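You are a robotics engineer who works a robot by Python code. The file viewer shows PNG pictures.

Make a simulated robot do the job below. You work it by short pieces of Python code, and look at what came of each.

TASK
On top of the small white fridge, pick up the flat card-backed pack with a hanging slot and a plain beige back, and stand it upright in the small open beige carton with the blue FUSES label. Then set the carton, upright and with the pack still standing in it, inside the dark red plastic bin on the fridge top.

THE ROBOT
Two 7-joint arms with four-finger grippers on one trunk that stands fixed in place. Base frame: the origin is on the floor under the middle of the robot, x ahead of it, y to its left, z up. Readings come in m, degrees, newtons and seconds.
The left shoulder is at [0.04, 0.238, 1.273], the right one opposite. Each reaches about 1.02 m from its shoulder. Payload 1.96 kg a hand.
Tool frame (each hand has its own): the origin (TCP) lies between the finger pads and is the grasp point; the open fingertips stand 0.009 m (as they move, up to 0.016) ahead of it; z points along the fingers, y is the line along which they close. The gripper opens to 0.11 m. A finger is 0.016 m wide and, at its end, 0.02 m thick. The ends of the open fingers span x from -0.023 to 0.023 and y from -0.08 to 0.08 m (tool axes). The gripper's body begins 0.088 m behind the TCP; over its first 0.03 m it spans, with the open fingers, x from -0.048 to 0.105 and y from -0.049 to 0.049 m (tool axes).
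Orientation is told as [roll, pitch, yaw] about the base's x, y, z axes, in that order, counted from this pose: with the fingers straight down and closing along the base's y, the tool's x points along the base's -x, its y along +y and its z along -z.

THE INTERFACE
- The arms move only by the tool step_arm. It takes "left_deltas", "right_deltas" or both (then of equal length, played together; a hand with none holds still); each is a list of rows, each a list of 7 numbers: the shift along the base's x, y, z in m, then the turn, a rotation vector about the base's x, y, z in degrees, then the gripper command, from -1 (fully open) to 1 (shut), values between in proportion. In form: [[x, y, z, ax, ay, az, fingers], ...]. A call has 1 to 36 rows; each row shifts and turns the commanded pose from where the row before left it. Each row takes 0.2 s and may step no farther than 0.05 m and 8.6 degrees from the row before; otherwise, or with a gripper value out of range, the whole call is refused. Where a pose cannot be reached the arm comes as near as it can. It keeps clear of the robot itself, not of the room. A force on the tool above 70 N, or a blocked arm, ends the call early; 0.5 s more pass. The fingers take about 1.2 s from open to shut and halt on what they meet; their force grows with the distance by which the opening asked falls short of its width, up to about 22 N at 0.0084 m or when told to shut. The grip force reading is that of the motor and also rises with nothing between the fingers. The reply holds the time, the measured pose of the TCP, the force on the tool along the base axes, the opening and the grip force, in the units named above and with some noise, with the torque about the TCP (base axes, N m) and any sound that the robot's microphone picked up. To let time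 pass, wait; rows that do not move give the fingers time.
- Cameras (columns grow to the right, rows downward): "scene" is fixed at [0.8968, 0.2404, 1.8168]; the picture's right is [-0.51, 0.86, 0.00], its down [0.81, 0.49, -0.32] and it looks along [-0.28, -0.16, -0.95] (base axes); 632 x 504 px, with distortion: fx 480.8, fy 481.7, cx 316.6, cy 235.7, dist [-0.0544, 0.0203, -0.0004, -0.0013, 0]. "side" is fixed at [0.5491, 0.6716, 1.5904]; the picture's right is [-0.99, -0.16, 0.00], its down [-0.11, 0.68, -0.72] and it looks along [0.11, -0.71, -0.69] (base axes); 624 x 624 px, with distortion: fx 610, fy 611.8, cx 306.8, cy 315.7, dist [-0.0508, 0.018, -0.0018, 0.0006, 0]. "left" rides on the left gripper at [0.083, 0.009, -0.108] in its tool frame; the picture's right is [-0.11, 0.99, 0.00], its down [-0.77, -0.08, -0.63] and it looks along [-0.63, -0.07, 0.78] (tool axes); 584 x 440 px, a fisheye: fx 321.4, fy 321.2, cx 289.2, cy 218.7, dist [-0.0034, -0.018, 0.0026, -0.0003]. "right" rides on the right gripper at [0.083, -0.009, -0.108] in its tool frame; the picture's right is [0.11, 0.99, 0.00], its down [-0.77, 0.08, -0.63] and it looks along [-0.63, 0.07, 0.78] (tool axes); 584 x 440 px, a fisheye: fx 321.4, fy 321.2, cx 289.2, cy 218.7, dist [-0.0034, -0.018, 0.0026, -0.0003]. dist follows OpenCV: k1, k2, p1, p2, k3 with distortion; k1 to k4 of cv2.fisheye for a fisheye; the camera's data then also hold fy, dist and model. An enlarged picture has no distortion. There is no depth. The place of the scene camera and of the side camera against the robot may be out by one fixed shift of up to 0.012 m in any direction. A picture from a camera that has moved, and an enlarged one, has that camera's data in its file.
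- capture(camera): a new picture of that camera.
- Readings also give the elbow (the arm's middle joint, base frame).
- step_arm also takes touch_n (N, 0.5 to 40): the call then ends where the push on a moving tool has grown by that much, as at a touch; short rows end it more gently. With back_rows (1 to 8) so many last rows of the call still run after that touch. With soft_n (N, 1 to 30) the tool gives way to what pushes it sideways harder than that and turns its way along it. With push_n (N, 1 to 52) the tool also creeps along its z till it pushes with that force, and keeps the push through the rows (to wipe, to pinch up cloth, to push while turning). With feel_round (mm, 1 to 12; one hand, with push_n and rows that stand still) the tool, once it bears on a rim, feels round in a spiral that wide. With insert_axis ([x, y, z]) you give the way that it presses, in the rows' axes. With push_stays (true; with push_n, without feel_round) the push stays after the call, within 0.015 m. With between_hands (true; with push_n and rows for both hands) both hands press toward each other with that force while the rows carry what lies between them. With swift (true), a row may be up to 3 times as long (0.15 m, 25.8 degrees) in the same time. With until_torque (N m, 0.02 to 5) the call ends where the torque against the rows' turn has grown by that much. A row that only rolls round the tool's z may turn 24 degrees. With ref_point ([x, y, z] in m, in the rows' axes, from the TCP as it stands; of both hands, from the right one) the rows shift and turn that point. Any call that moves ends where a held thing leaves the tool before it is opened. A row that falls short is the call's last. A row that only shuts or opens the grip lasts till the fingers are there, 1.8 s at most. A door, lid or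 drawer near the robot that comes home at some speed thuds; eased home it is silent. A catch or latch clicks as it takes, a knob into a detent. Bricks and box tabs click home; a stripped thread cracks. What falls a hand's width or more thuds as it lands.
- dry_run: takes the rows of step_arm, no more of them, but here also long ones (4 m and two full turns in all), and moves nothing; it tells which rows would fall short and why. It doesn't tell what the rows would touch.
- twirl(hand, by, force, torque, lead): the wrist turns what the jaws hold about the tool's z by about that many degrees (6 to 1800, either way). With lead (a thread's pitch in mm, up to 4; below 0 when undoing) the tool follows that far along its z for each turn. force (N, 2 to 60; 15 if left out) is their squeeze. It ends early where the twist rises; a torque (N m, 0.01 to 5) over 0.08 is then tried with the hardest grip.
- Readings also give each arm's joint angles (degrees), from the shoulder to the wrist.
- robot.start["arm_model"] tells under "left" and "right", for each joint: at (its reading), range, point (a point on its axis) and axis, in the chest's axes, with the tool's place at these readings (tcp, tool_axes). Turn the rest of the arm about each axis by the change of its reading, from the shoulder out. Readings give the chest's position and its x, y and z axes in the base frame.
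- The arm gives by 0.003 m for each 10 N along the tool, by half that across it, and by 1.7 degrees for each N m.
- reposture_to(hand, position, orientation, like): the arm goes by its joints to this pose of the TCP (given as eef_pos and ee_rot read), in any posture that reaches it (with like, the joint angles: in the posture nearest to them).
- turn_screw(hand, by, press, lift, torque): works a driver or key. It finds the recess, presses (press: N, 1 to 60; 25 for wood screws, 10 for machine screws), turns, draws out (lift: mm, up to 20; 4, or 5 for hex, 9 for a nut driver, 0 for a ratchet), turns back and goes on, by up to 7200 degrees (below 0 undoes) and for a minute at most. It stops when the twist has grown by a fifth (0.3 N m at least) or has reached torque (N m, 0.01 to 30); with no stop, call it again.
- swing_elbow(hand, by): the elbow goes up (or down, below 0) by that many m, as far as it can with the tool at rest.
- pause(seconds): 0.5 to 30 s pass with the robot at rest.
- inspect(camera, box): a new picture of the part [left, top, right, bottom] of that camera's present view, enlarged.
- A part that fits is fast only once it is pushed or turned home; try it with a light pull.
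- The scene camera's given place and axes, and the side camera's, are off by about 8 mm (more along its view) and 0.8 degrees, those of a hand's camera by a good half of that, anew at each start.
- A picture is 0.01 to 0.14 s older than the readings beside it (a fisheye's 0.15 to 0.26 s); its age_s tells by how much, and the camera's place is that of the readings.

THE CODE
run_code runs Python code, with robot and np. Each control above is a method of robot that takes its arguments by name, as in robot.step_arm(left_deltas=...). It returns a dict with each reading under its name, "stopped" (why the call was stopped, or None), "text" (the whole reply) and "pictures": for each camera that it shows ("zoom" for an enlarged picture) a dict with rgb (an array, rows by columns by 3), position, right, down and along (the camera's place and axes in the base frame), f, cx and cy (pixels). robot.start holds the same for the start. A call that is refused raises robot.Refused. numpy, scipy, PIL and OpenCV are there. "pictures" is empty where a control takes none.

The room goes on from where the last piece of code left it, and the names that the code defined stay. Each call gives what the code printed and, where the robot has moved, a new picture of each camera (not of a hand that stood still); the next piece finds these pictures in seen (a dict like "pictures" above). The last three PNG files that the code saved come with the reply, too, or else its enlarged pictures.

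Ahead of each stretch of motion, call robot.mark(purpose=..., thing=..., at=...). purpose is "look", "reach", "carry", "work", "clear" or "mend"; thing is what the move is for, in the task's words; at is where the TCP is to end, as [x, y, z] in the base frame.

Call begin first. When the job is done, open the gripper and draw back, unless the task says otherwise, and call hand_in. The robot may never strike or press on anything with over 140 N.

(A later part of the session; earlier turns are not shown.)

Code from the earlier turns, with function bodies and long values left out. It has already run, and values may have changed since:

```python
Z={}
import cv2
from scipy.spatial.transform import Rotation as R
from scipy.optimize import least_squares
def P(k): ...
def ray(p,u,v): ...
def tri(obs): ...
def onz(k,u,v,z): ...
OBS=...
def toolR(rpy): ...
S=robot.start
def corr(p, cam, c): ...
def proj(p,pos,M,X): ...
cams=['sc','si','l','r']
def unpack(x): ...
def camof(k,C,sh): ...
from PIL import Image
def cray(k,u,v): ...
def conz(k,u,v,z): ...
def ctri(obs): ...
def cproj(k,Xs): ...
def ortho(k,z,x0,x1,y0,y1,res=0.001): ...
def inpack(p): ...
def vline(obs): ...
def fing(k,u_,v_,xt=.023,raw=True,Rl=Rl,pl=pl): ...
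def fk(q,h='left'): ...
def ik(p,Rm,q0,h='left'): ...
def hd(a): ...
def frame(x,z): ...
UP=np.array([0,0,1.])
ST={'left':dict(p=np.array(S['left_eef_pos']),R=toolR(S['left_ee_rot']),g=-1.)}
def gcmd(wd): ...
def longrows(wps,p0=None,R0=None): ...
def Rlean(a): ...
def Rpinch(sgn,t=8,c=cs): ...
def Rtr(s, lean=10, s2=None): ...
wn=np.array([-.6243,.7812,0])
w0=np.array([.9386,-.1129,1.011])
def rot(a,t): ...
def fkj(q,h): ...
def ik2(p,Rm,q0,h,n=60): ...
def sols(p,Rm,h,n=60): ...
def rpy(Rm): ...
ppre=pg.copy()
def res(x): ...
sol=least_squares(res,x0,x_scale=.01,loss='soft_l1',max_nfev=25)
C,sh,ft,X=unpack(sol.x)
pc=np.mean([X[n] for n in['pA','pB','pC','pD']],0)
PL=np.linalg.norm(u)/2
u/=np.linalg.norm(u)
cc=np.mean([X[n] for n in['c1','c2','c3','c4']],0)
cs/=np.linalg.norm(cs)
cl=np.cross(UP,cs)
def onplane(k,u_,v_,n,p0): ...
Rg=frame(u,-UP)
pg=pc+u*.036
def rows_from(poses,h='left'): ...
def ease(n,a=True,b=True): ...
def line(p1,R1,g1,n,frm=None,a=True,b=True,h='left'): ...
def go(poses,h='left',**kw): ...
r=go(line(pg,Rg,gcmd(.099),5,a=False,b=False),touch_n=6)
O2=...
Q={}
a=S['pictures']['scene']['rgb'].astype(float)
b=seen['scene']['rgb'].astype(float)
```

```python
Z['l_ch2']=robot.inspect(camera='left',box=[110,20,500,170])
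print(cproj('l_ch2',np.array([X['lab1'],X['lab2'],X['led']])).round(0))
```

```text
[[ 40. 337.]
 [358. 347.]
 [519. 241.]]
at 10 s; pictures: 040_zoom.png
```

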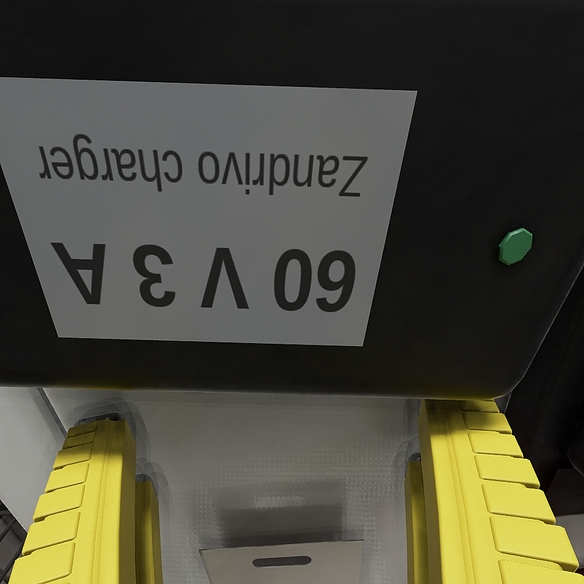

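```python
OBS.update({'p'+k:v for k,v in O2.items()})
OBS['lab1']+=[('l_ch2',59,337)];OBS['lab2']+=[('l_ch2',363,346)];OBS['lab4']+=[('l_ch2',417,91)]
names=list(OBS)
x0=np.concatenate([sol.x[:30]]+[ctri(OBS[n])[0] for n in names])
sol=least_squares(res,x0,x_scale=.01,loss='soft_l1',max_nfev=25)
C,sh,ft,X=unpack(sol.x)
print(sol.cost,sh,ft)
for c in cams:print(c,(C[c][:3]*1000).round(1),np.degrees(C[c][3:]).round(2))
cov=np.linalg.inv(sol.jac.T@sol.jac);sd=np.sqrt(np.diag(cov))[30:].reshape(-1,3)
for n,s_ in zip(names,sd):print(n,X[n].round(4),(s_*1000).round(1))
qc=np.mean([X[n] for n in['pqA','pqB','pqC','pqD']],0)
u2=(X['pqB']-X['pqA']+X['pqC']-X['pqD']);u2[2]=0;PL=np.linalg.norm(u2)/2;u2/=np.linalg.norm(u2);w2=np.array([u2[1],-u2[0],0])
print(qc,PL,u2,u,(qc-ST['left']['p'])@w2,(qc-ST['left']['p'])@u2,(X['pqD']-X['pqA'])@w2,(X['pqC']-X['pqB'])@w2)
cc=np.mean([X[n] for n in['c1','c2','c3','c4']],0)
cs=X['c2']-X['c1']+X['c3']-X['c4'];cs[2]=0;cs/=np.linalg.norm(cs);cl=np.cross(UP,cs)
print('carton base z',onplane('l_cart1',200,152,cs,cc-cs*.044),onplane('l_cart1',430,152,cl,cc+cl*.059),onplane('si_cart',200,491,cl,cc+cl*.059))
```

```text
48.72632527510116 [0.00051923 0.00016891 0.00558008] [0.01524997 0.07225611 0.00549211]
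sc [ 3.4 -1.3  5.1] [-0.77  0.34  0.04]
si [-3.7 -6.5 -3.5] [-0.1  -0.02  0.05]
l [-6.   0.8  0.7] [-0.18 -0.48 -0.07]
r [ 1.1 -2.4 -2.4] [0.2  0.1  0.08]
pA [0.6016 0.0812 0.8734] [0.5 0.7 2.1]
pB [0.5204 0.183  0.8735] [0.6 0.5 2. ]
pC [0.5827 0.2324 0.8738] [0.7 0.6 2.2]
pD [0.6642 0.1305 0.8729] [0.6 0.7 2.1]
slot [0.5594 0.1973 0.8727] [0.6 0.6 2. ]
c1 [ 0.6965 -0.1343  0.9118] [1.1 1.5 2.3]
c2 [ 0.774  -0.1627  0.912 ] [1.4 1.7 2.4]
c3 [ 0.8129 -0.0565  0.9121] [1.3 1.5 2.4]
c4 [ 0.7355 -0.0285  0.9119] [1.1 1.3 2.3]
b1 [0.7176 0.1161 0.9514] [1.8 1.8 2.6]
b2 [ 0.9533 -0.0564  0.9513] [2.6 2.4 2.7]
b3 [1.0922 0.133  0.9512] [2.6 2.2 2.7]
b4 [0.8549 0.3061 0.9514] [2.5 1.9 2.7]
led [0.5654 0.2695 0.9006] [0.7 0.7 2.1]
w1 [0.733  0.1454 0.9197] [1.2 1.1 2.4]
w2 [0.7342 0.1456 0.8952] [1.3 1.2 2.6]
w3 [0.8334 0.2815 0.9199] [1.6 1.2 2.4]
w4 [0.8344 0.2821 0.8954] [1.7 1.2 2.6]
lab1 [0.4935 0.203  0.8994] [0.6 0.5 1.9]
lab2 [0.5541 0.2391 0.8999] [0.6 0.6 2. ]
b1b [0.7168 0.1181 0.8539] [2.2 1.8 3.6]
lab3 [0.4728 0.2377 0.8994] [0.7 0.6 2.2]
lab4 [0.5338 0.2731 0.8994] [0.7 0.7 2. ]
pqA [0.649  0.0162 0.8725] [0.6 1.  2. ]
pqB [0.5674 0.1185 0.8726] [0.5 0.8 2. ]
pqC [0.6297 0.1677 0.8723] [0.7 0.7 2. ]
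pqD [0.7107 0.0668 0.8728] [0.8 1.1 2. ]
pslot2 [0.6069 0.1326 0.8717] [0.6 0.7 2. ]
[0.63917748 0.09228977 0.87256768] 0.13008788523616202 [-0.62488087  0.78072012  0.        ] [-0.6247504   0.78082452  0.        ] -0.0024986019050503225 -0.1148189489216619 0.07975498872260808 0.07943212181895504
carton base z [ 0.71267956 -0.08244389  0.85476263] [ 0.77380137 -0.03967781  0.85686274] [ 0.77632962 -0.04059866  0.85287019]
at 10 s; pictures: none, as the robot has not moved
```

```python
u=u2;w=w2;Rg=frame(u,-UP);pg=qc+u*.037;pg[2]=.871
robot.mark(purpose='mend',thing='flat card-backed pack',at=[float(v) for v in pg])
r=go(line(pg,Rg,gcmd(.099),6))
```

```text
stopped: None t 11.5 {'eef_pos': [0.6153, 0.1215, 0.8702], 'ee_rot': [-0.1, -0.1, -51.5], 'force': [-0.1, -1.0, 0.5], 'torque': [0.01, 0.0, 0.04], 'width': 0.0995, 'finger_force': 1.0, 'joint angles': [78.4, 26.5, -98.4, 88.5, 106.7, -90.9, 39.5], 'elbow': [0.4398, 0.4043, 1.1849]}
["left joints allow a turn about the tool's z of: [220.0, -150.0]"]
at 12 s; pictures: scene, left, side
```

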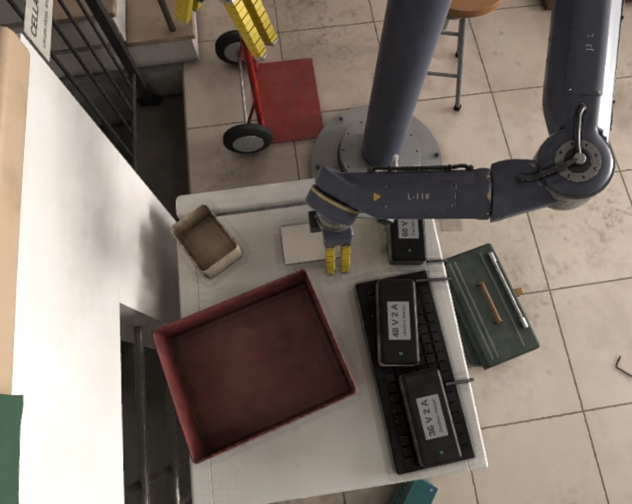

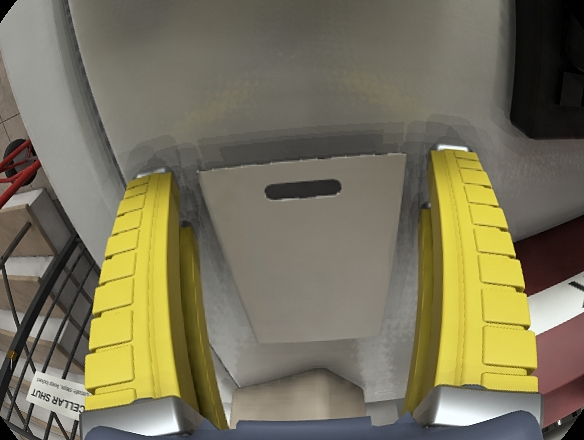

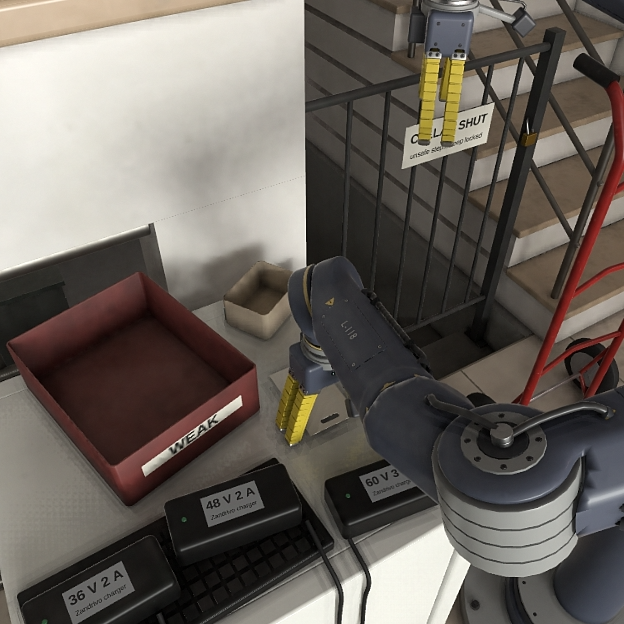

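```python
robot.mark(purpose='reach',thing='flat card-backed pack',at=[float(v) for v in pg])
r=go([(pg,Rg,gcmd(.071))])
```

```text
stopped: None t 12.3 {'eef_pos': [0.6153, 0.1216, 0.87], 'ee_rot': [-0.1, -0.1, -51.5], 'force': [0.5, 0.6, -0.3], 'mean force': [-0.1, -0.18, -0.08], 'torque': [0.0, 0.01, -0.01], 'width': 0.0804, 'finger_force': 17.1, 'joint angles': [78.4, 26.5, -98.4, 88.5, 106.7, -90.9, 39.5], 'elbow': [0.4398, 0.4043, 1.1849]}
["left joints allow a turn about the tool's z of: [220.0, -150.0]"]
at 12 s; pictures: scene, left, side
```

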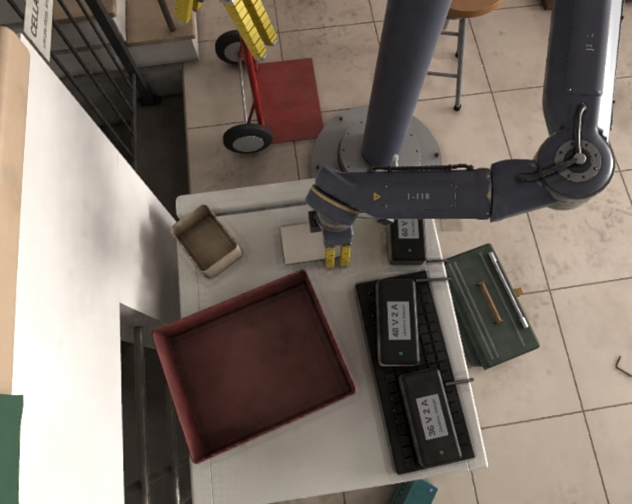

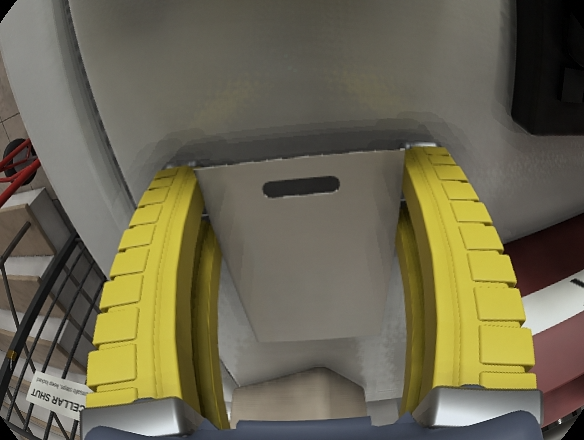

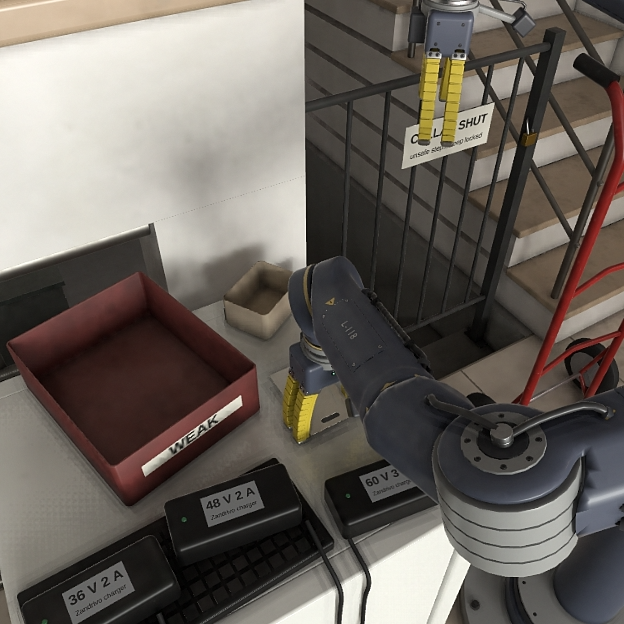

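```python
S3=r;Z['l_3']=seen['left']
g=ST['left']['g'];LEAN=8
pa=cc+cs*.018;pa[2]=1.045
def sm(t):t=np.clip(t,0,1);return t*t*(3-2*t)
def trap(t,a=.25):
    t=float(np.clip(t,0,1));v=1/(1-a)
    return v*t*t/(2*a) if t<a else (1-v*(1-t)**2/(2*a) if t>1-a else v*(t-a/2))
N=32;poses=[]
for i in range(1,N+1):
    s=trap((i-4)/(N-4),.2);sz=sm(i/13)*.8+.2*sm(i/N);sx=sm((i-8)/(N-8))
    p=pg+(pa-pg)*np.array([sx,sx,sz]);poses.append((p,Rtr(s,LEAN),g))
rows=np.array(rows_from(poses));print(np.linalg.norm(rows[:,:3],axis=1).max(),np.linalg.norm(rows[:,3:6],axis=1).max())
cor=np.array([[x,y,z] for x in(.028,-.102) for y in(-.04,.04) for z in(-.003,.02)])
q=np.array(r['left_joint angles'])
for p,Rm,_ in poses[::2]:
    Wc=p+cor@Rm.T;lo=Wc[Wc[:,2].argmin()];q,e=ik2(p,Rm,q,'left');pts=fkj(q,'left')[2]
    print(p.round(3),'lowest',lo.round(3),'wall',((Wc-w0)@wn).min().round(3),'wrist-rightfinger',np.linalg.norm(pts[5]-[.507,-.075,1.21]).round(3))
d=robot.dry_run(left_deltas=rows.tolist());print(d['text'])
```

```text
0.017085498546935418 7.57930934381511
[0.616 0.121 0.873] lowest [0.567 0.118 0.853] wall 0.282 wrist-rightfinger 0.249
[0.616 0.121 0.891] lowest [0.567 0.118 0.871] wall 0.282 wrist-rightfinger 0.242
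[0.616 0.121 0.919] lowest [0.567 0.119 0.899] wall 0.282 wrist-rightfinger 0.233
[0.616 0.121 0.953] lowest [0.568 0.122 0.931] wall 0.278 wrist-rightfinger 0.225
[0.617 0.12  0.985] lowest [0.572 0.128 0.959] wall 0.272 wrist-rightfinger 0.221
[0.623 0.112 1.011] lowest [0.585 0.129 0.979] wall 0.262 wrist-rightfinger 0.217
[0.634 0.096 1.023] lowest [0.605 0.122 0.986] wall 0.249 wrist-rightfinger 0.207
[0.648 0.075 1.026] lowest [0.632 0.108 0.988] wall 0.233 wrist-rightfinger 0.193
[0.665 0.051 1.029] lowest [ 0.603 -0.027  0.98 ] wall 0.216 wrist-rightfinger 0.175
[0.684 0.024 1.032] lowest [ 0.62  -0.037  0.965] wall 0.198 wrist-rightfinger 0.157
[ 0.704 -0.004  1.035] lowest [ 0.645 -0.046  0.951] wall 0.177 wrist-rightfinger 0.14
[ 0.722 -0.031  1.038] lowest [ 0.676 -0.054  0.939] wall 0.156 wrist-rightfinger 0.128
[ 0.74  -0.056  1.041] lowest [ 0.712 -0.059  0.933] wall 0.127 wrist-rightfinger 0.126
[ 0.754 -0.077  1.043] lowest [ 0.748 -0.061  0.933] wall 0.102 wrist-rightfinger 0.134
[ 0.765 -0.092  1.044] lowest [ 0.775 -0.063  0.937] wall 0.083 wrist-rightfinger 0.144
[ 0.771 -0.101  1.045] lowest [ 0.789 -0.066  0.941] wall 0.073 wrist-rightfinger 0.151
every row is in reach
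at 12 s; pictures: scene, side
```

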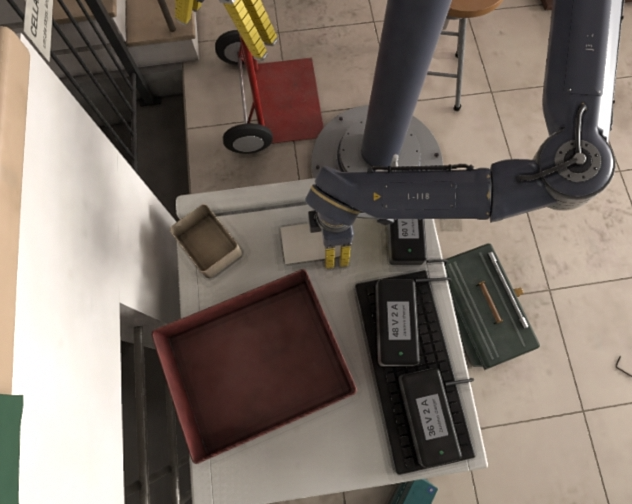

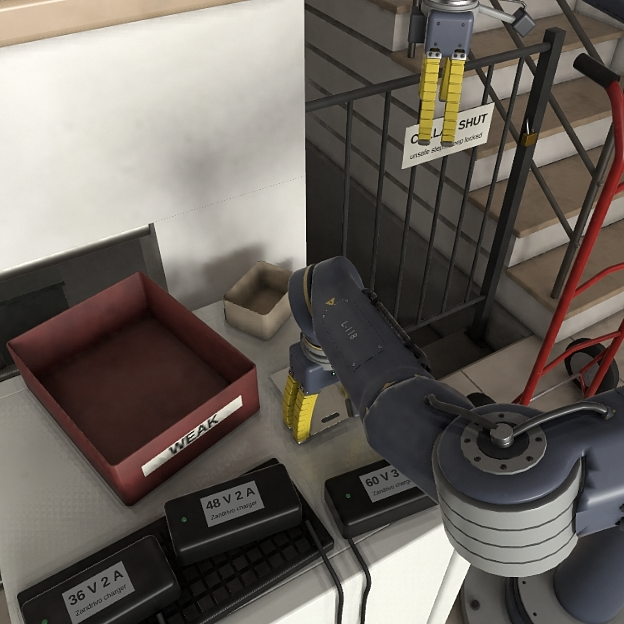

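```python
pa[2]=1.05;poses=[]
for i in range(1,N+1):
    s=trap((i-4)/(N-4),.2);sz=sm(i/13)*.8+.2*sm(i/N);sx=sm((i-8)/(N-8))
    p=pg+(pa-pg)*np.array([sx,sx,sz]);poses.append((p,Rtr(s,LEAN),g))
robot.mark(purpose='carry',thing='flat card-backed pack',at=[float(pa[0]),float(pa[1]),.955])
r=go(poses);S4=r
```

```text
stopped: None t 19.1 {'eef_pos': [0.7722, -0.1007, 1.0491], 'ee_rot': [-0.1, 82.0, 159.9], 'force': [0.9, 0.0, -1.3], 'torque': [0.0, 0.01, 0.0], 'width': 0.0804, 'finger_force': 16.4, 'joint angles': [80.1, 11.1, -105.2, 88.5, 8.7, -69.7, -55.5], 'elbow': [0.4734, 0.2937, 1.1868]}
["left joints allow a turn about the tool's z of: [160.0, -200.0]"]
at 19 s; pictures: scene, left, side
```

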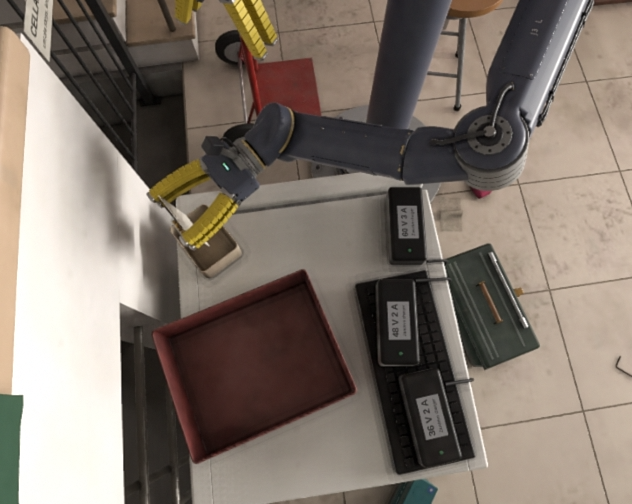

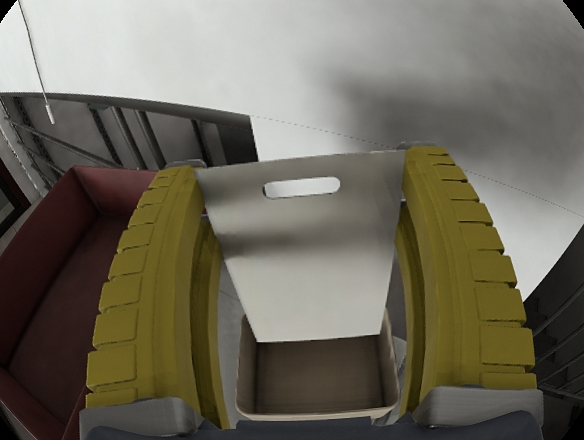

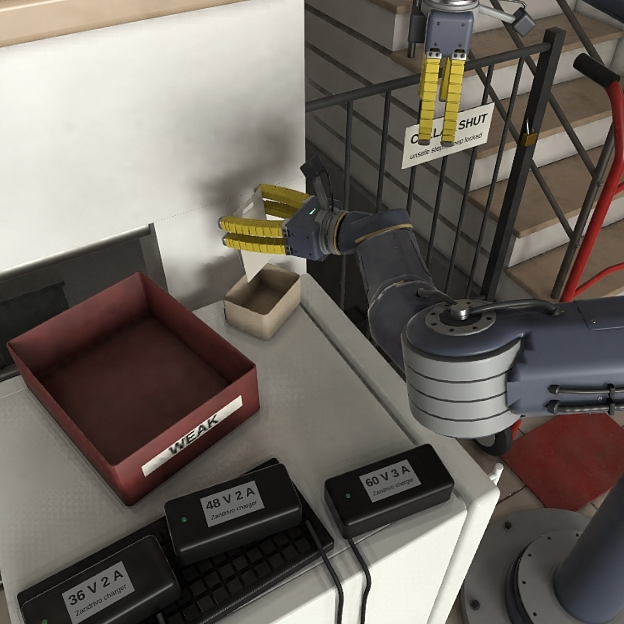

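```python
Z['sc_p4']=robot.inspect(camera='scene',box=[140,180,245,270])
Z['si_p4']=robot.inspect(camera='side',box=[205,180,320,295])
Z['l_p4']=robot.inspect(camera='left',box=[215,280,415,435])
```

```text
at 19 s; pictures: 049_zoom.png, 050_zoom.png, 051_zoom.png
```

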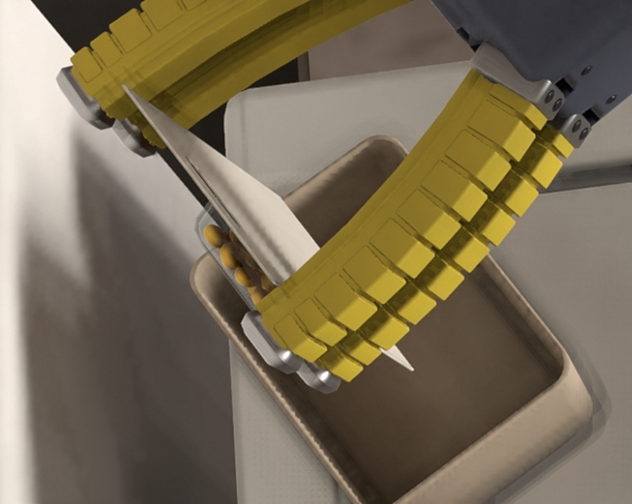

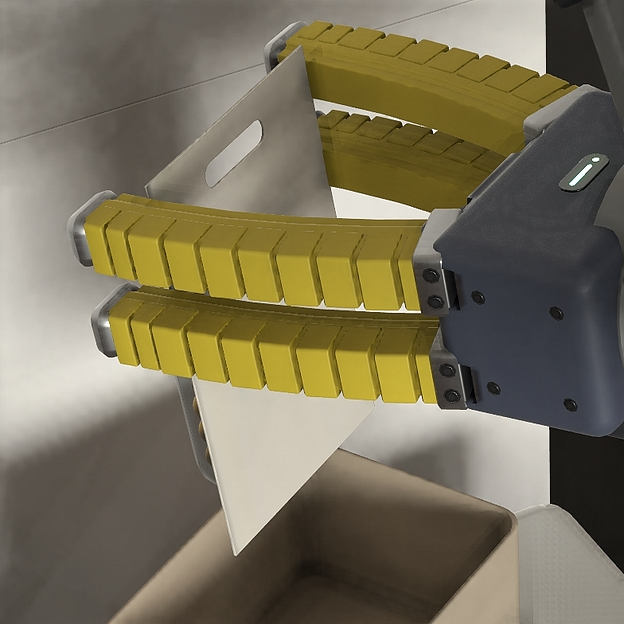

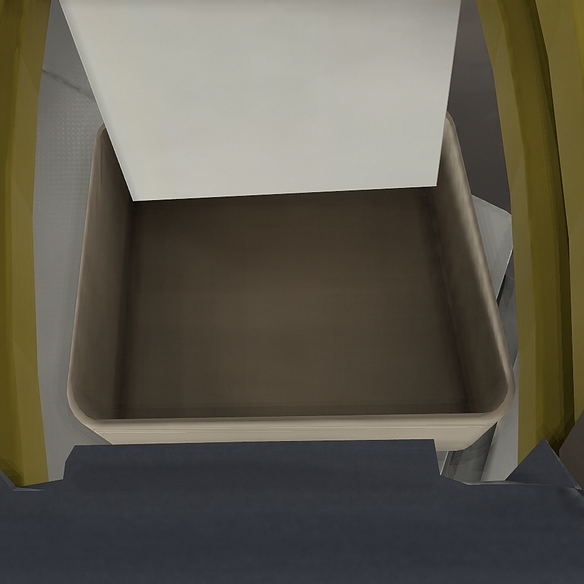

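```python
p4=np.array(r['left_eef_pos']);R4=toolR(r['left_ee_rot'])
def T4(p):return (R4.T@(p-p4)).round(4)
Z['l_4']=seen['left']
t1,e1=ctri([('sc_p4',122,83),('si_p4',302,45),('l_4',404,149)]);t2,e2=ctri([('sc_p4',413,371),('si_p4',235,555),('l_p4',134,201)]);t3,e3=ctri([('si_p4',374,403),('l_p4',436,185)])
print(T4(t1),e1,T4(t2),e2,T4(t3),e3)
t1,e1=ctri([('sc_p4',122,83),('si_p4',302,45)]);t2,e2=ctri([('sc_p4',413,371),('si_p4',235,555)]);print('fixed only',T4(t1),e1,T4(t2),e2)
for zt in(.016,.018,.020):
    print(zt,'blister top corner',T4(onplane('sc_p4',196,222,R4[:,2],p4+R4[:,2]*zt)),T4(onplane('sc_p4',240,302,R4[:,2],p4+R4[:,2]*zt)),'bottom',T4(onplane('si_p4',203,474,R4[:,2],p4+R4[:,2]*zt)),T4(onplane('si_p4',177,380,R4[:,2],p4+R4[:,2]*zt)))
def incart(p):return np.array([(p-cc)@cs,(p-cc)@cl,p[2]]).round(4)
print('rim from hand cam',[incart(conz('l_p4',*uv,cc[2])) for uv in[(120,422),(290,419),(460,415),(75,310),(88,200),(495,300),(472,200)]])
Z['r_p4']=robot.inspect(camera='right',box=[230,180,390,340])
```

```text
[ 0.0288  0.0412 -0.0034] [1.5, 1.0, 2.5] [-0.101  -0.0377 -0.0036] [1.9, 0.3, 2.2] [-0.0947  0.0389 -0.0081] [0.9, 0.9]
fixed only [ 0.0291  0.0426 -0.0029] [0.1, 0.1] [-0.1024 -0.036  -0.0018] [0.2, 0.2]
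0.016 blister top corner [-0.0424  0.0275  0.016 ] [-0.0154 -0.0158  0.016 ] bottom [-0.0864 -0.0214  0.016 ] [-0.0507 -0.0231  0.016 ]
0.018 blister top corner [-0.0551  0.0336  0.018 ] [-0.0277 -0.0103  0.018 ] bottom [-0.0884 -0.0191  0.018 ] [-0.0526 -0.0209  0.018 ]
0.02 blister top corner [-0.0678  0.0398  0.02  ] [-0.0399 -0.0048  0.02  ] bottom [-0.0905 -0.0169  0.02  ] [-0.0545 -0.0186  0.02  ]
rim from hand cam [array([-0.0449,  0.0478,  0.9119]), array([-0.0452,  0.003 ,  0.9119]), array([-0.0454, -0.0402,  0.9119]), array([-0.0177,  0.0632,  0.9119]), array([0.014 , 0.0627, 0.9119]), array([-0.0193, -0.0557,  0.9119]), array([ 0.0081, -0.0561,  0.9119])]
at 19 s; pictures: 052_zoom.png
```

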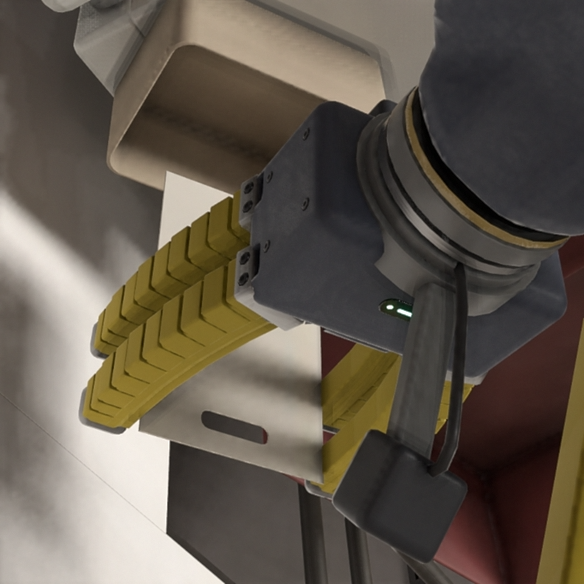

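```python
cc2=cc+cl*.003
pmid=cc2+cs*.0225;pmid[2]=.975
pend=cc2+cs*.026;pend[2]=.9495
robot.mark(purpose='carry',thing='flat card-backed pack',at=[float(pend[0]),float(pend[1]),.955])
r=go(line(pmid,Rlean(4.5),g,7))
p1=cc2+cs*.026;p1[2]=.962
ps=line(p1,Rlean(4.5),g,3,a=False,b=False);ps+=line(pend,Rlean(4.5),g,6,frm=ps[-1],a=False,b=False)
r=go(ps,touch_n=2.5);S5=r
```

```text
stopped: None t 20.9 {'eef_pos': [0.7768, -0.1013, 0.9748], 'ee_rot': [-0.1, 85.2, 159.9], 'force': [-0.4, 0.7, -0.9], 'torque': [0.02, -0.04, 0.01], 'width': 0.0804, 'finger_force': 16.5, 'joint angles': [72.7, 8.9, -107.6, 79.9, -5.1, -67.3, -48.1], 'elbow': [0.4582, 0.2743, 1.1301]}
["left joints allow a turn about the tool's z of: [160.0, -220.0]"]
stopped: stopped in row 6 (left hand): the force on the tool changed by as much as was asked; the commanded pose now lies on the row's line, as far along as the tool got t 22.6 {'eef_pos': [0.7813, -0.1025, 0.9598], 'ee_rot': [-0.9, 85.3, 159.1], 'force': [0.3, 0.3, 1.6], 'torque': [0.03, -0.06, 0.0], 'width': 0.0804, 'finger_force': 16.0, 'joint angles': [71.3, 8.0, -107.9, 77.2, -7.2, -66.0, -47.1], 'elbow': [0.4553, 0.2693, 1.1223]}
["left joints allow a turn about the tool's z of: [160.0, -220.0]", "stopped in row 6 (left hand): the force on the tool changed by as much as was asked; the commanded pose now lies on the row's line, as far along as the tool got"]
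at 23 s; pictures: scene, left, side
```

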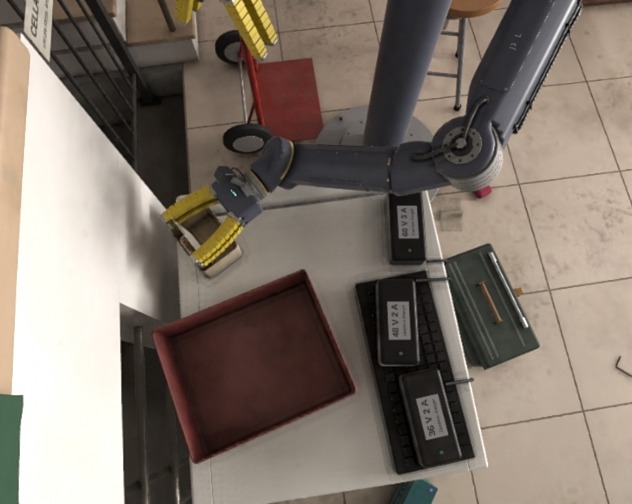

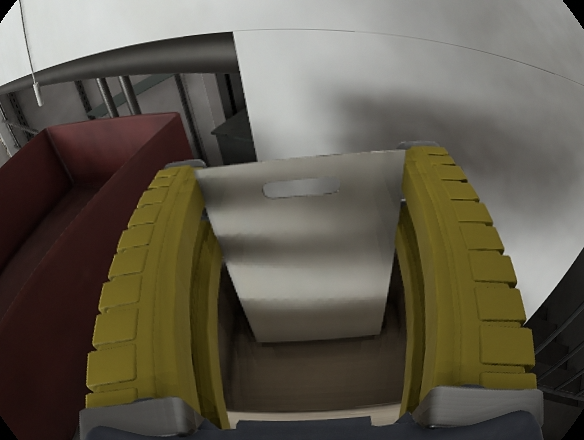

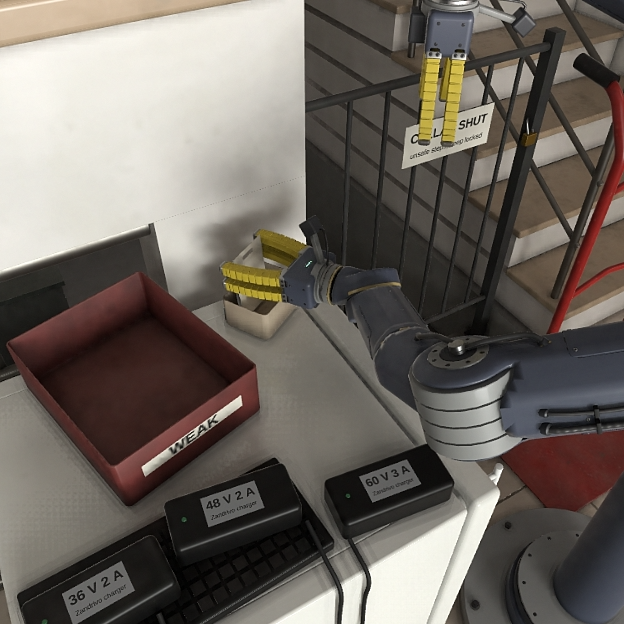

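```python
Z['sc_p5']=robot.inspect(camera='scene',box=[155,195,260,285])
Z['si_p5']=robot.inspect(camera='side',box=[210,225,330,345])
Z['l_p5']=robot.inspect(camera='left',box=[215,280,415,435])
```

```text
at 23 s; pictures: 056_zoom.png, 057_zoom.png, 058_zoom.png
```

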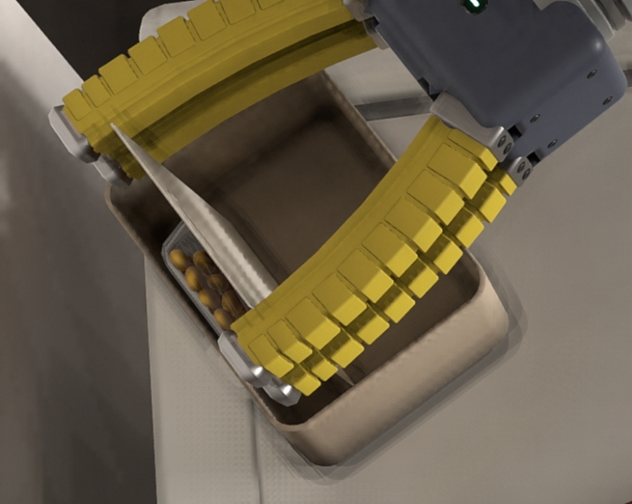

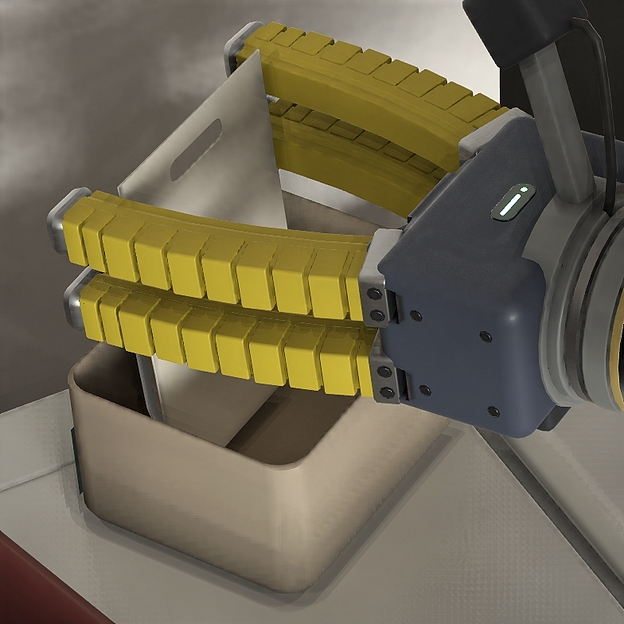

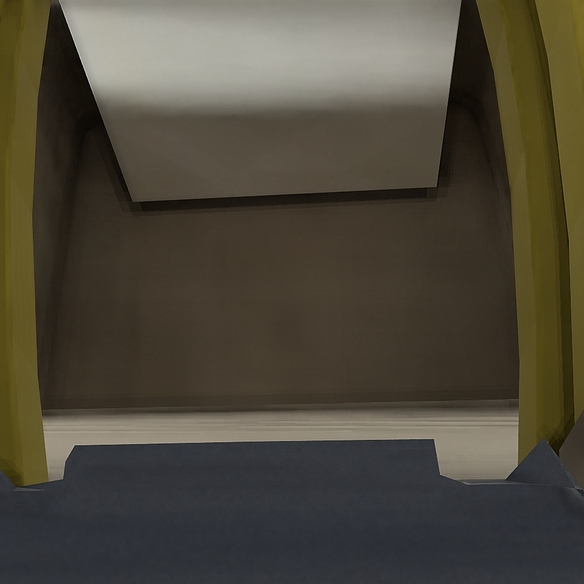

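```python
p5=ST['left']['p'].copy();R5=ST['left']['R'].copy()
robot.mark(purpose='clear',thing='flat card-backed pack',at=[float(v) for v in p5-cs*.06+UP*.03])
r=go([(p5,R5,gcmd(.083)),(p5,R5,gcmd(.092)),(p5,R5,gcmd(.104))])
```

```text
stopped: None t 24.0 {'eef_pos': [0.7818, -0.1013, 0.9596], 'ee_rot': [-1.0, 85.3, 159.0], 'force': [-0.2, -0.4, 0.5], 'mean force': [-0.03, -0.12, 0.15], 'torque': [-0.01, -0.01, -0.03], 'width': 0.1047, 'finger_force': 0.8, 'joint angles': [71.4, 8.1, -107.9, 77.1, -7.3, -65.8, -47.1], 'elbow': [0.4553, 0.2693, 1.1223]}
["left joints allow a turn about the tool's z of: [160.0, -220.0]"]
at 24 s; pictures: scene, left, side
```

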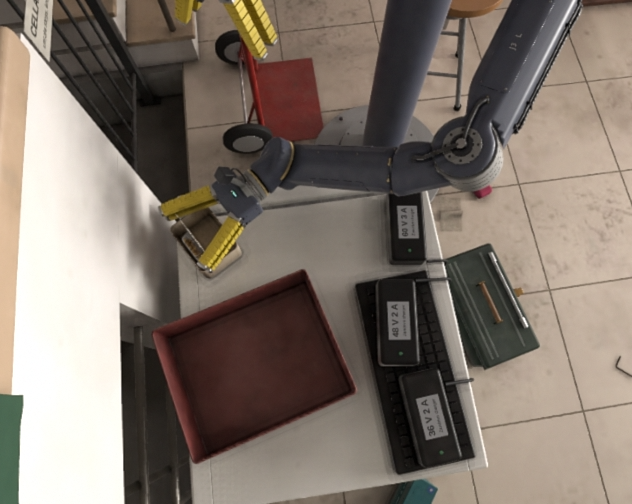

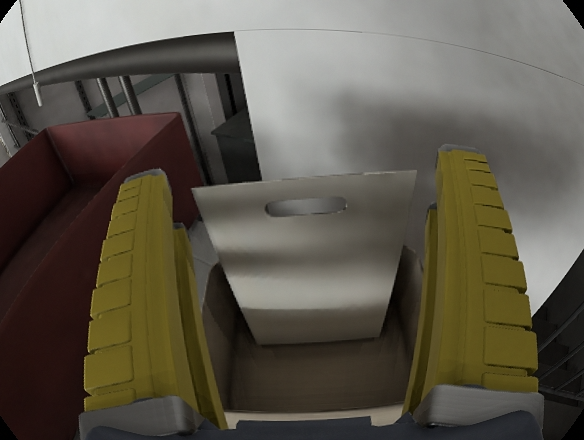

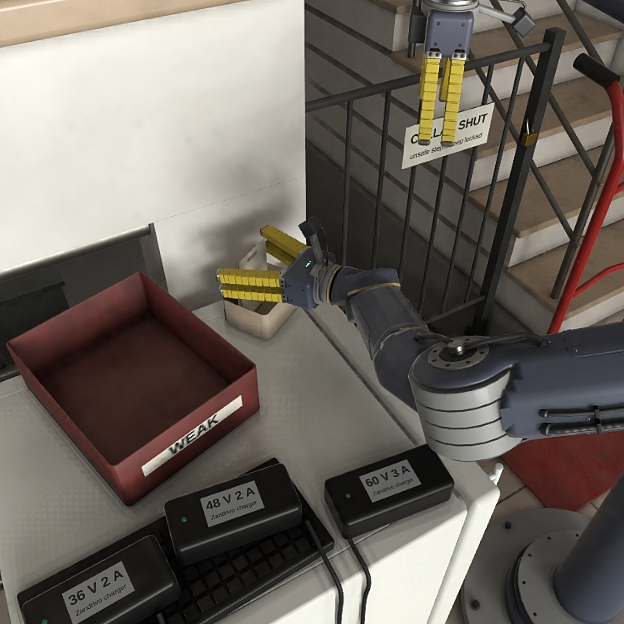

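```python
S6=r
Z['sc_p6']=robot.inspect(camera='scene',box=[155,195,260,285])
Z['si_p6']=robot.inspect(camera='side',box=[210,225,330,345])
Z['l_p6']=robot.inspect(camera='left',box=[170,150,440,380])
```

```text
at 24 s; pictures: 061_zoom.png, 062_zoom.png, 063_zoom.png
```

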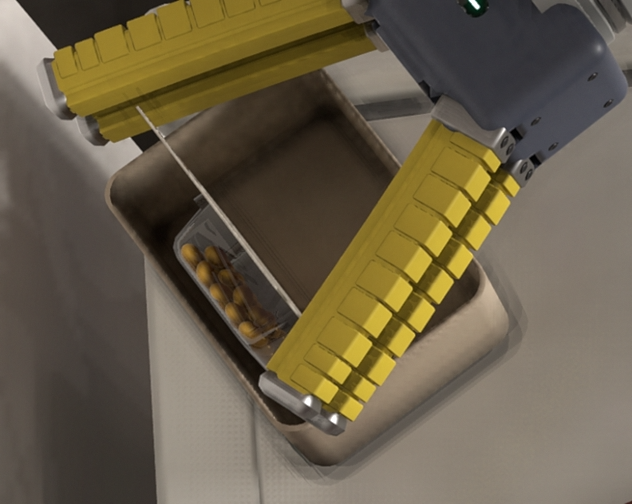

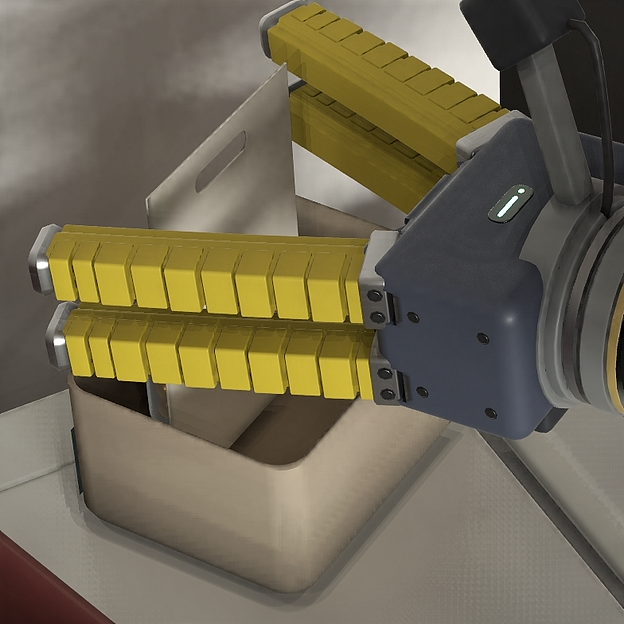

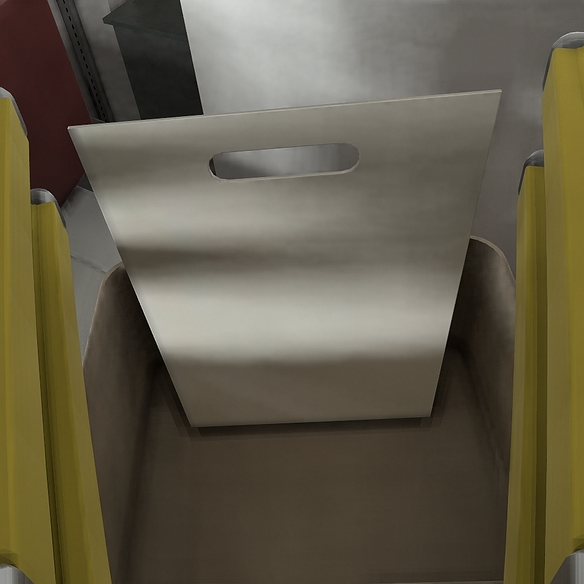

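```python
a,e=ctri([('sc_p6',138,104),('si_p6',286,64),('l_p6',501,91)]);print('top -',incart(a),e)
b,e=ctri([('si_p6',146,200),('l_p6',68,128)]);print('top +',incart(b),e)
print('foot',incart(conz('l_p6',192,427,.8565)),incart(conz('l_p6',431,416,.8565)))
print('before: top',incart(ctri([('sc_p5',112,124),('si_p5',259,49)])[0]),'after',incart(ctri([('sc_p6',138,104),('si_p6',286,64)])[0]),'foot',incart(conz('l_p5',134,201,.858)),incart(conz('l_p5',436,185,.858)))
print('rim',incart(conz('l_p6',118,265,cc[2])),incart(conz('l_p6',478,237,cc[2])),incart(conz('sc_p6',107,195,cc[2])),incart(conz('sc_p6',292,428,cc[2])),incart(X['c2']),incart(X['c3']))
c1=robot.capture(camera='left')['pictures']['left']['rgb'].astype(float)
print(np.abs(cv2.GaussianBlur(c1-seen['left']['rgb'],(5,5),0)).max())
Z['r_p6']=robot.inspect(camera='right',box=[240,170,380,310])
```

```text
top - [ 0.0151 -0.0399  0.9833] [1.0, 1.3, 2.0]
top + [0.014  0.0423 0.9851] [1.7, 1.7]
foot [0.0108 0.0423 0.8565] [ 0.0103 -0.0369  0.8565]
before: top [ 0.0253 -0.0386  0.9878] after [ 0.0151 -0.0397  0.9851] foot [0.0109 0.0408 0.858 ] [ 0.011  -0.0378  0.858 ]
rim [0.0376 0.057  0.9119] [ 0.0381 -0.0512  0.9119] [ 0.0429 -0.0538  0.9119] [0.0411 0.0575 0.9119] [ 0.0411 -0.0565  0.912 ] [0.0413 0.0565 0.9121]
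4.54296875
at 24 s; pictures: 065_zoom.png
```

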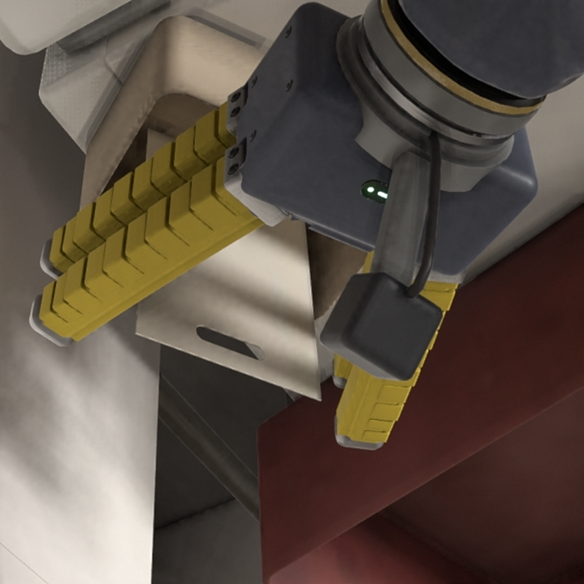

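```python
def finger_curve(wd,n=12):
    # constant-curvature guess; returns inner and outer (y,z)
    from scipy.optimize import brentq
    def cur(k,L):
        s=np.linspace(0,L,60);ph=np.radians(21)-k*s
        return .0215+np.r_[0,np.cumsum(np.sin(ph[1:])*np.diff(s))],-.087+np.r_[0,np.cumsum(np.cos(ph[1:])*np.diff(s))],ph
    k=brentq(lambda k:cur(k,.093)[0][-1]-wd/2,-2,20)
    y,z,ph=cur(k,.103);t=np.linspace(.027,.021,60)
    i=np.linspace(0,59,n).astype(int)
    return np.c_[y,z][i],np.c_[y+t*np.cos(ph),z-t*np.sin(ph)][i]
def handpts(wd):
    a,b=finger_curve(wd);pts=[[x,s*y,z] for y,z in np.r_[a,b] for x in(-.023,0,.023) for s in(1,-1)]
    pts+=[[x,y,z] for x in(-.03,.03) for y in(-.049,0,.049) for z in(-.088,-.11,-.135)]
    pts+=[[x,y,z] for x in(-.048,.07,.108) for y in(-.025,.03) for z in(-.088,-.11,-.135)]
    pts+=[[.05*np.cos(t),.05*np.sin(t),z] for t in np.arange(0,6.28,.5) for z in(-.15,-.19,-.23,-.27)]
    return np.array(pts)
def boxd(Wp,c,ax,lo,hi):
    q=(Wp-c)@ax;d=np.maximum(np.maximum(np.array(lo)-q,q-np.array(hi)),0);return np.linalg.norm(d,axis=1).min()
c0=np.array([cc[0],cc[1],0]);AXC=np.c_[cs,cl,UP]
def clear(p,Rm,wd):
    Wp=p+handpts(wd)@Rm.T
    return dict(pack=round(boxd(Wp,c0,AXC,[.010,-.04,.85],[.037,.043,.987]),3),carton=round(boxd(Wp,c0,AXC,[-.045,-.058,.85],[.044,.062,.913]),3),wall=round(((Wp-w0)@wn).min(),3),low=round(Wp[:,2].min(),3),rf=round(boxd(Wp,np.array([.507,-.146,0]),np.eye(3),[-.025,-.08,1.205],[.05,.08,1.5]),3))
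TILT=25
Rp=Rpinch(1,TILT,cs)
ppin=cc2-cs*.052;ppin[2]=.955
N=24;poses=[];p6=ST['left']['p'].copy();R6=ST['left']['R'].copy();rv=R.from_matrix(Rp@R6.T).as_rotvec();print(np.degrees(np.linalg.norm(rv)))
for i in range(1,N+1):
    s=trap((i-4)/(N-4),.25);sx=sm(i/9)
    p=p6+(ppin-p6)*np.array([sx,sx,sm(i/N)])+UP*.03*np.sin(np.pi*i/N)**2
    wd=.104 if i<6 else max(.026,.104-(i-5)*.012)
    poses.append((p,R.from_rotvec(rv*s).as_matrix()@R6,gcmd(wd)))
wds=[(1-g_)*.055 for _,_,g_ in poses]
for i in range(0,N,2):print(i,clear(poses[i][0],poses[i][1],wds[max(0,i-3)]))
print(clear(poses[-1][0],poses[-1][1],.026))
rows=np.array(rows_from(poses));print(np.linalg.norm(rows[:,:3],axis=1).max(),np.linalg.norm(rows[:,3:6],axis=1).max())
print(robot.dry_run(left_deltas=rows.tolist())['text'])
```

```text
104.66128467356135
0 {'pack': np.float64(0.004), 'carton': np.float64(0.023), 'wall': np.float64(0.064), 'low': np.float64(0.92), 'rf': np.float64(0.157)}
2 {'pack': np.float64(0.009), 'carton': np.float64(0.027), 'wall': np.float64(0.08), 'low': np.float64(0.923), 'rf': np.float64(0.144)}
4 {'pack': np.float64(0.021), 'carton': np.float64(0.033), 'wall': np.float64(0.101), 'low': np.float64(0.93), 'rf': np.float64(0.127)}
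6 {'pack': np.float64(0.04), 'carton': np.float64(0.036), 'wall': np.float64(0.118), 'low': np.float64(0.94), 'rf': np.float64(0.108)}
8 {'pack': np.float64(0.042), 'carton': np.float64(0.036), 'wall': np.float64(0.122), 'low': np.float64(0.946), 'rf': np.float64(0.093)}
10 {'pack': np.float64(0.032), 'carton': np.float64(0.033), 'wall': np.float64(0.123), 'low': np.float64(0.942), 'rf': np.float64(0.077)}
12 {'pack': np.float64(0.027), 'carton': np.float64(0.031), 'wall': np.float64(0.13), 'low': np.float64(0.942), 'rf': np.float64(0.044)}
14 {'pack': np.float64(0.025), 'carton': np.float64(0.03), 'wall': np.float64(0.137), 'low': np.float64(0.942), 'rf': np.float64(0.018)}
16 {'pack': np.float64(0.024), 'carton': np.float64(0.026), 'wall': np.float64(0.135), 'low': np.float64(0.935), 'rf': np.float64(0.003)}
18 {'pack': np.float64(0.025), 'carton': np.float64(0.024), 'wall': np.float64(0.133), 'low': np.float64(0.93), 'rf': np.float64(0.009)}
20 {'pack': np.float64(0.026), 'carton': np.float64(0.023), 'wall': np.float64(0.132), 'low': np.float64(0.926), 'rf': np.float64(0.015)}
22 {'pack': np.float64(0.026), 'carton': np.float64(0.022), 'wall': np.float64(0.132), 'low': np.float64(0.924), 'rf': np.float64(0.017)}
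{'pack': np.float64(0.026), 'carton': np.float64(0.022), 'wall': np.float64(0.132), 'low': np.float64(0.924), 'rf': np.float64(0.017)}
0.01360988428474704 6.977418978237437
every row is in reach
at 24 s; pictures: scene, side
```

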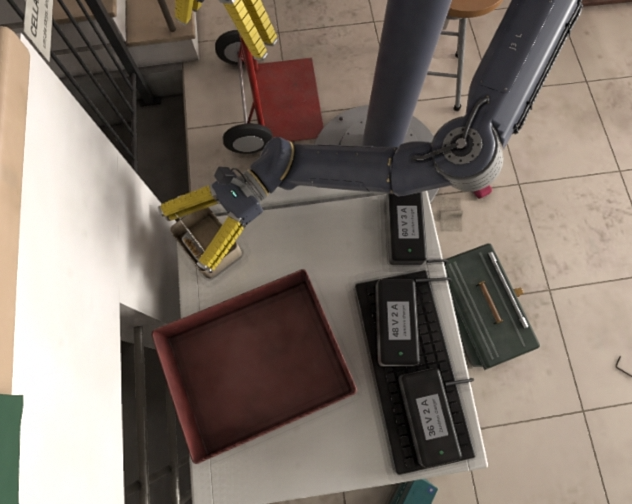

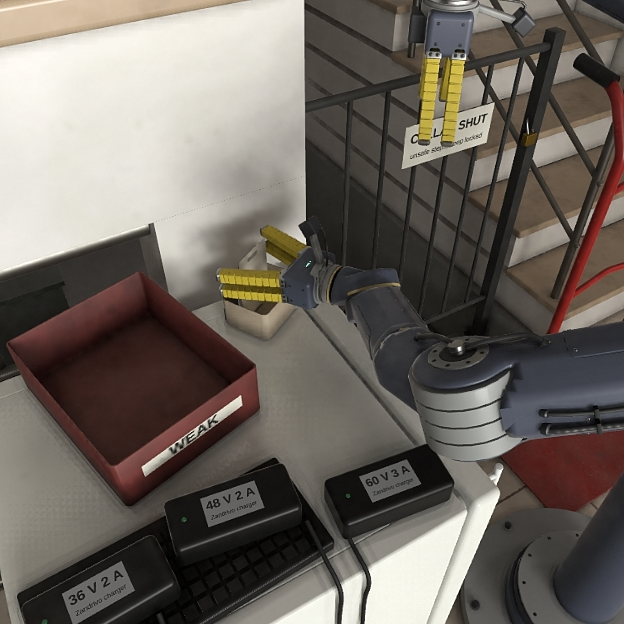

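```python
prn=ST['right']['p']+np.array([-.10,-.03,.02])
qr,e=ik2(prn,ST['right']['R'],S['right_joint angles'],'right');print(qr.round(0),fkj(qr,'right')[2][3].round(3))
rp=line(prn,ST['right']['R'],-1.,12,h='right');rp+= [rp[-1]]*(N-12)
rr=rows_from(rp,'right');lr=rows_from(poses)
d=robot.dry_run(left_deltas=lr,right_deltas=rr);print(d['text'])
if 'short' not in d['text']:
    robot.mark(purpose='reach',thing='small open beige carton',at=[float(v) for v in (cc2-cs*.045)[:2]]+[.892])
    r=robot.step_arm(left_deltas=lr,right_deltas=rr);print(r['text'])
    if not r['stopped']:
        ST['left']=dict(p=poses[-1][0].copy(),R=poses[-1][1].copy(),g=poses[-1][2]);ST['right']['p']=prn
    S7=r
```

```text
[ 109.   42.  -79.  127. -108.  125. -136.] [ 0.369 -0.511  1.39 ]
every row is in reach
time_s: 29.1
left_eef_pos: [0.7063, -0.0734, 0.9548]
left_ee_rot: [25.0, 0.0, -109.9]
left_force: [0.9, -0.3, -0.2]
left_torque: [0.0, 0.03, 0.0]
left_width: 0.0277
left_finger_force: 4.5
left_joint angles: [58.6, 2.4, -55.8, 79.5, 70.9, -111.4, -17.1]
left_elbow: [0.4274, 0.2287, 1.0588]
right_eef_pos: [0.4076, -0.1759, 1.2336]
right_ee_rot: [0.0, 0.0, 1.3]
right_force: [0.8, 0.7, 0.0]
right_torque: [0.01, 0.01, 0.05]
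right_width: 0.1097
right_finger_force: 0.0
right_joint angles: [108.9, 42.3, -79.3, 127.3, -107.3, 123.5, -135.7]
right_elbow: [0.3694, -0.5106, 1.3907]
left joints allow a turn about the tool's z of: [160.0, -160.0]
right joints allow a turn about the tool's z of: [330.0, -40.0]
chest position: [-0.0003, 0.0002, 1.2722]
chest axes: [[1.0, 0.0, 0.0], [0.0, 1.0, 0.0], [0.0, 0.0, 1.0]]
at 29 s; pictures: scene, right, left, side
```

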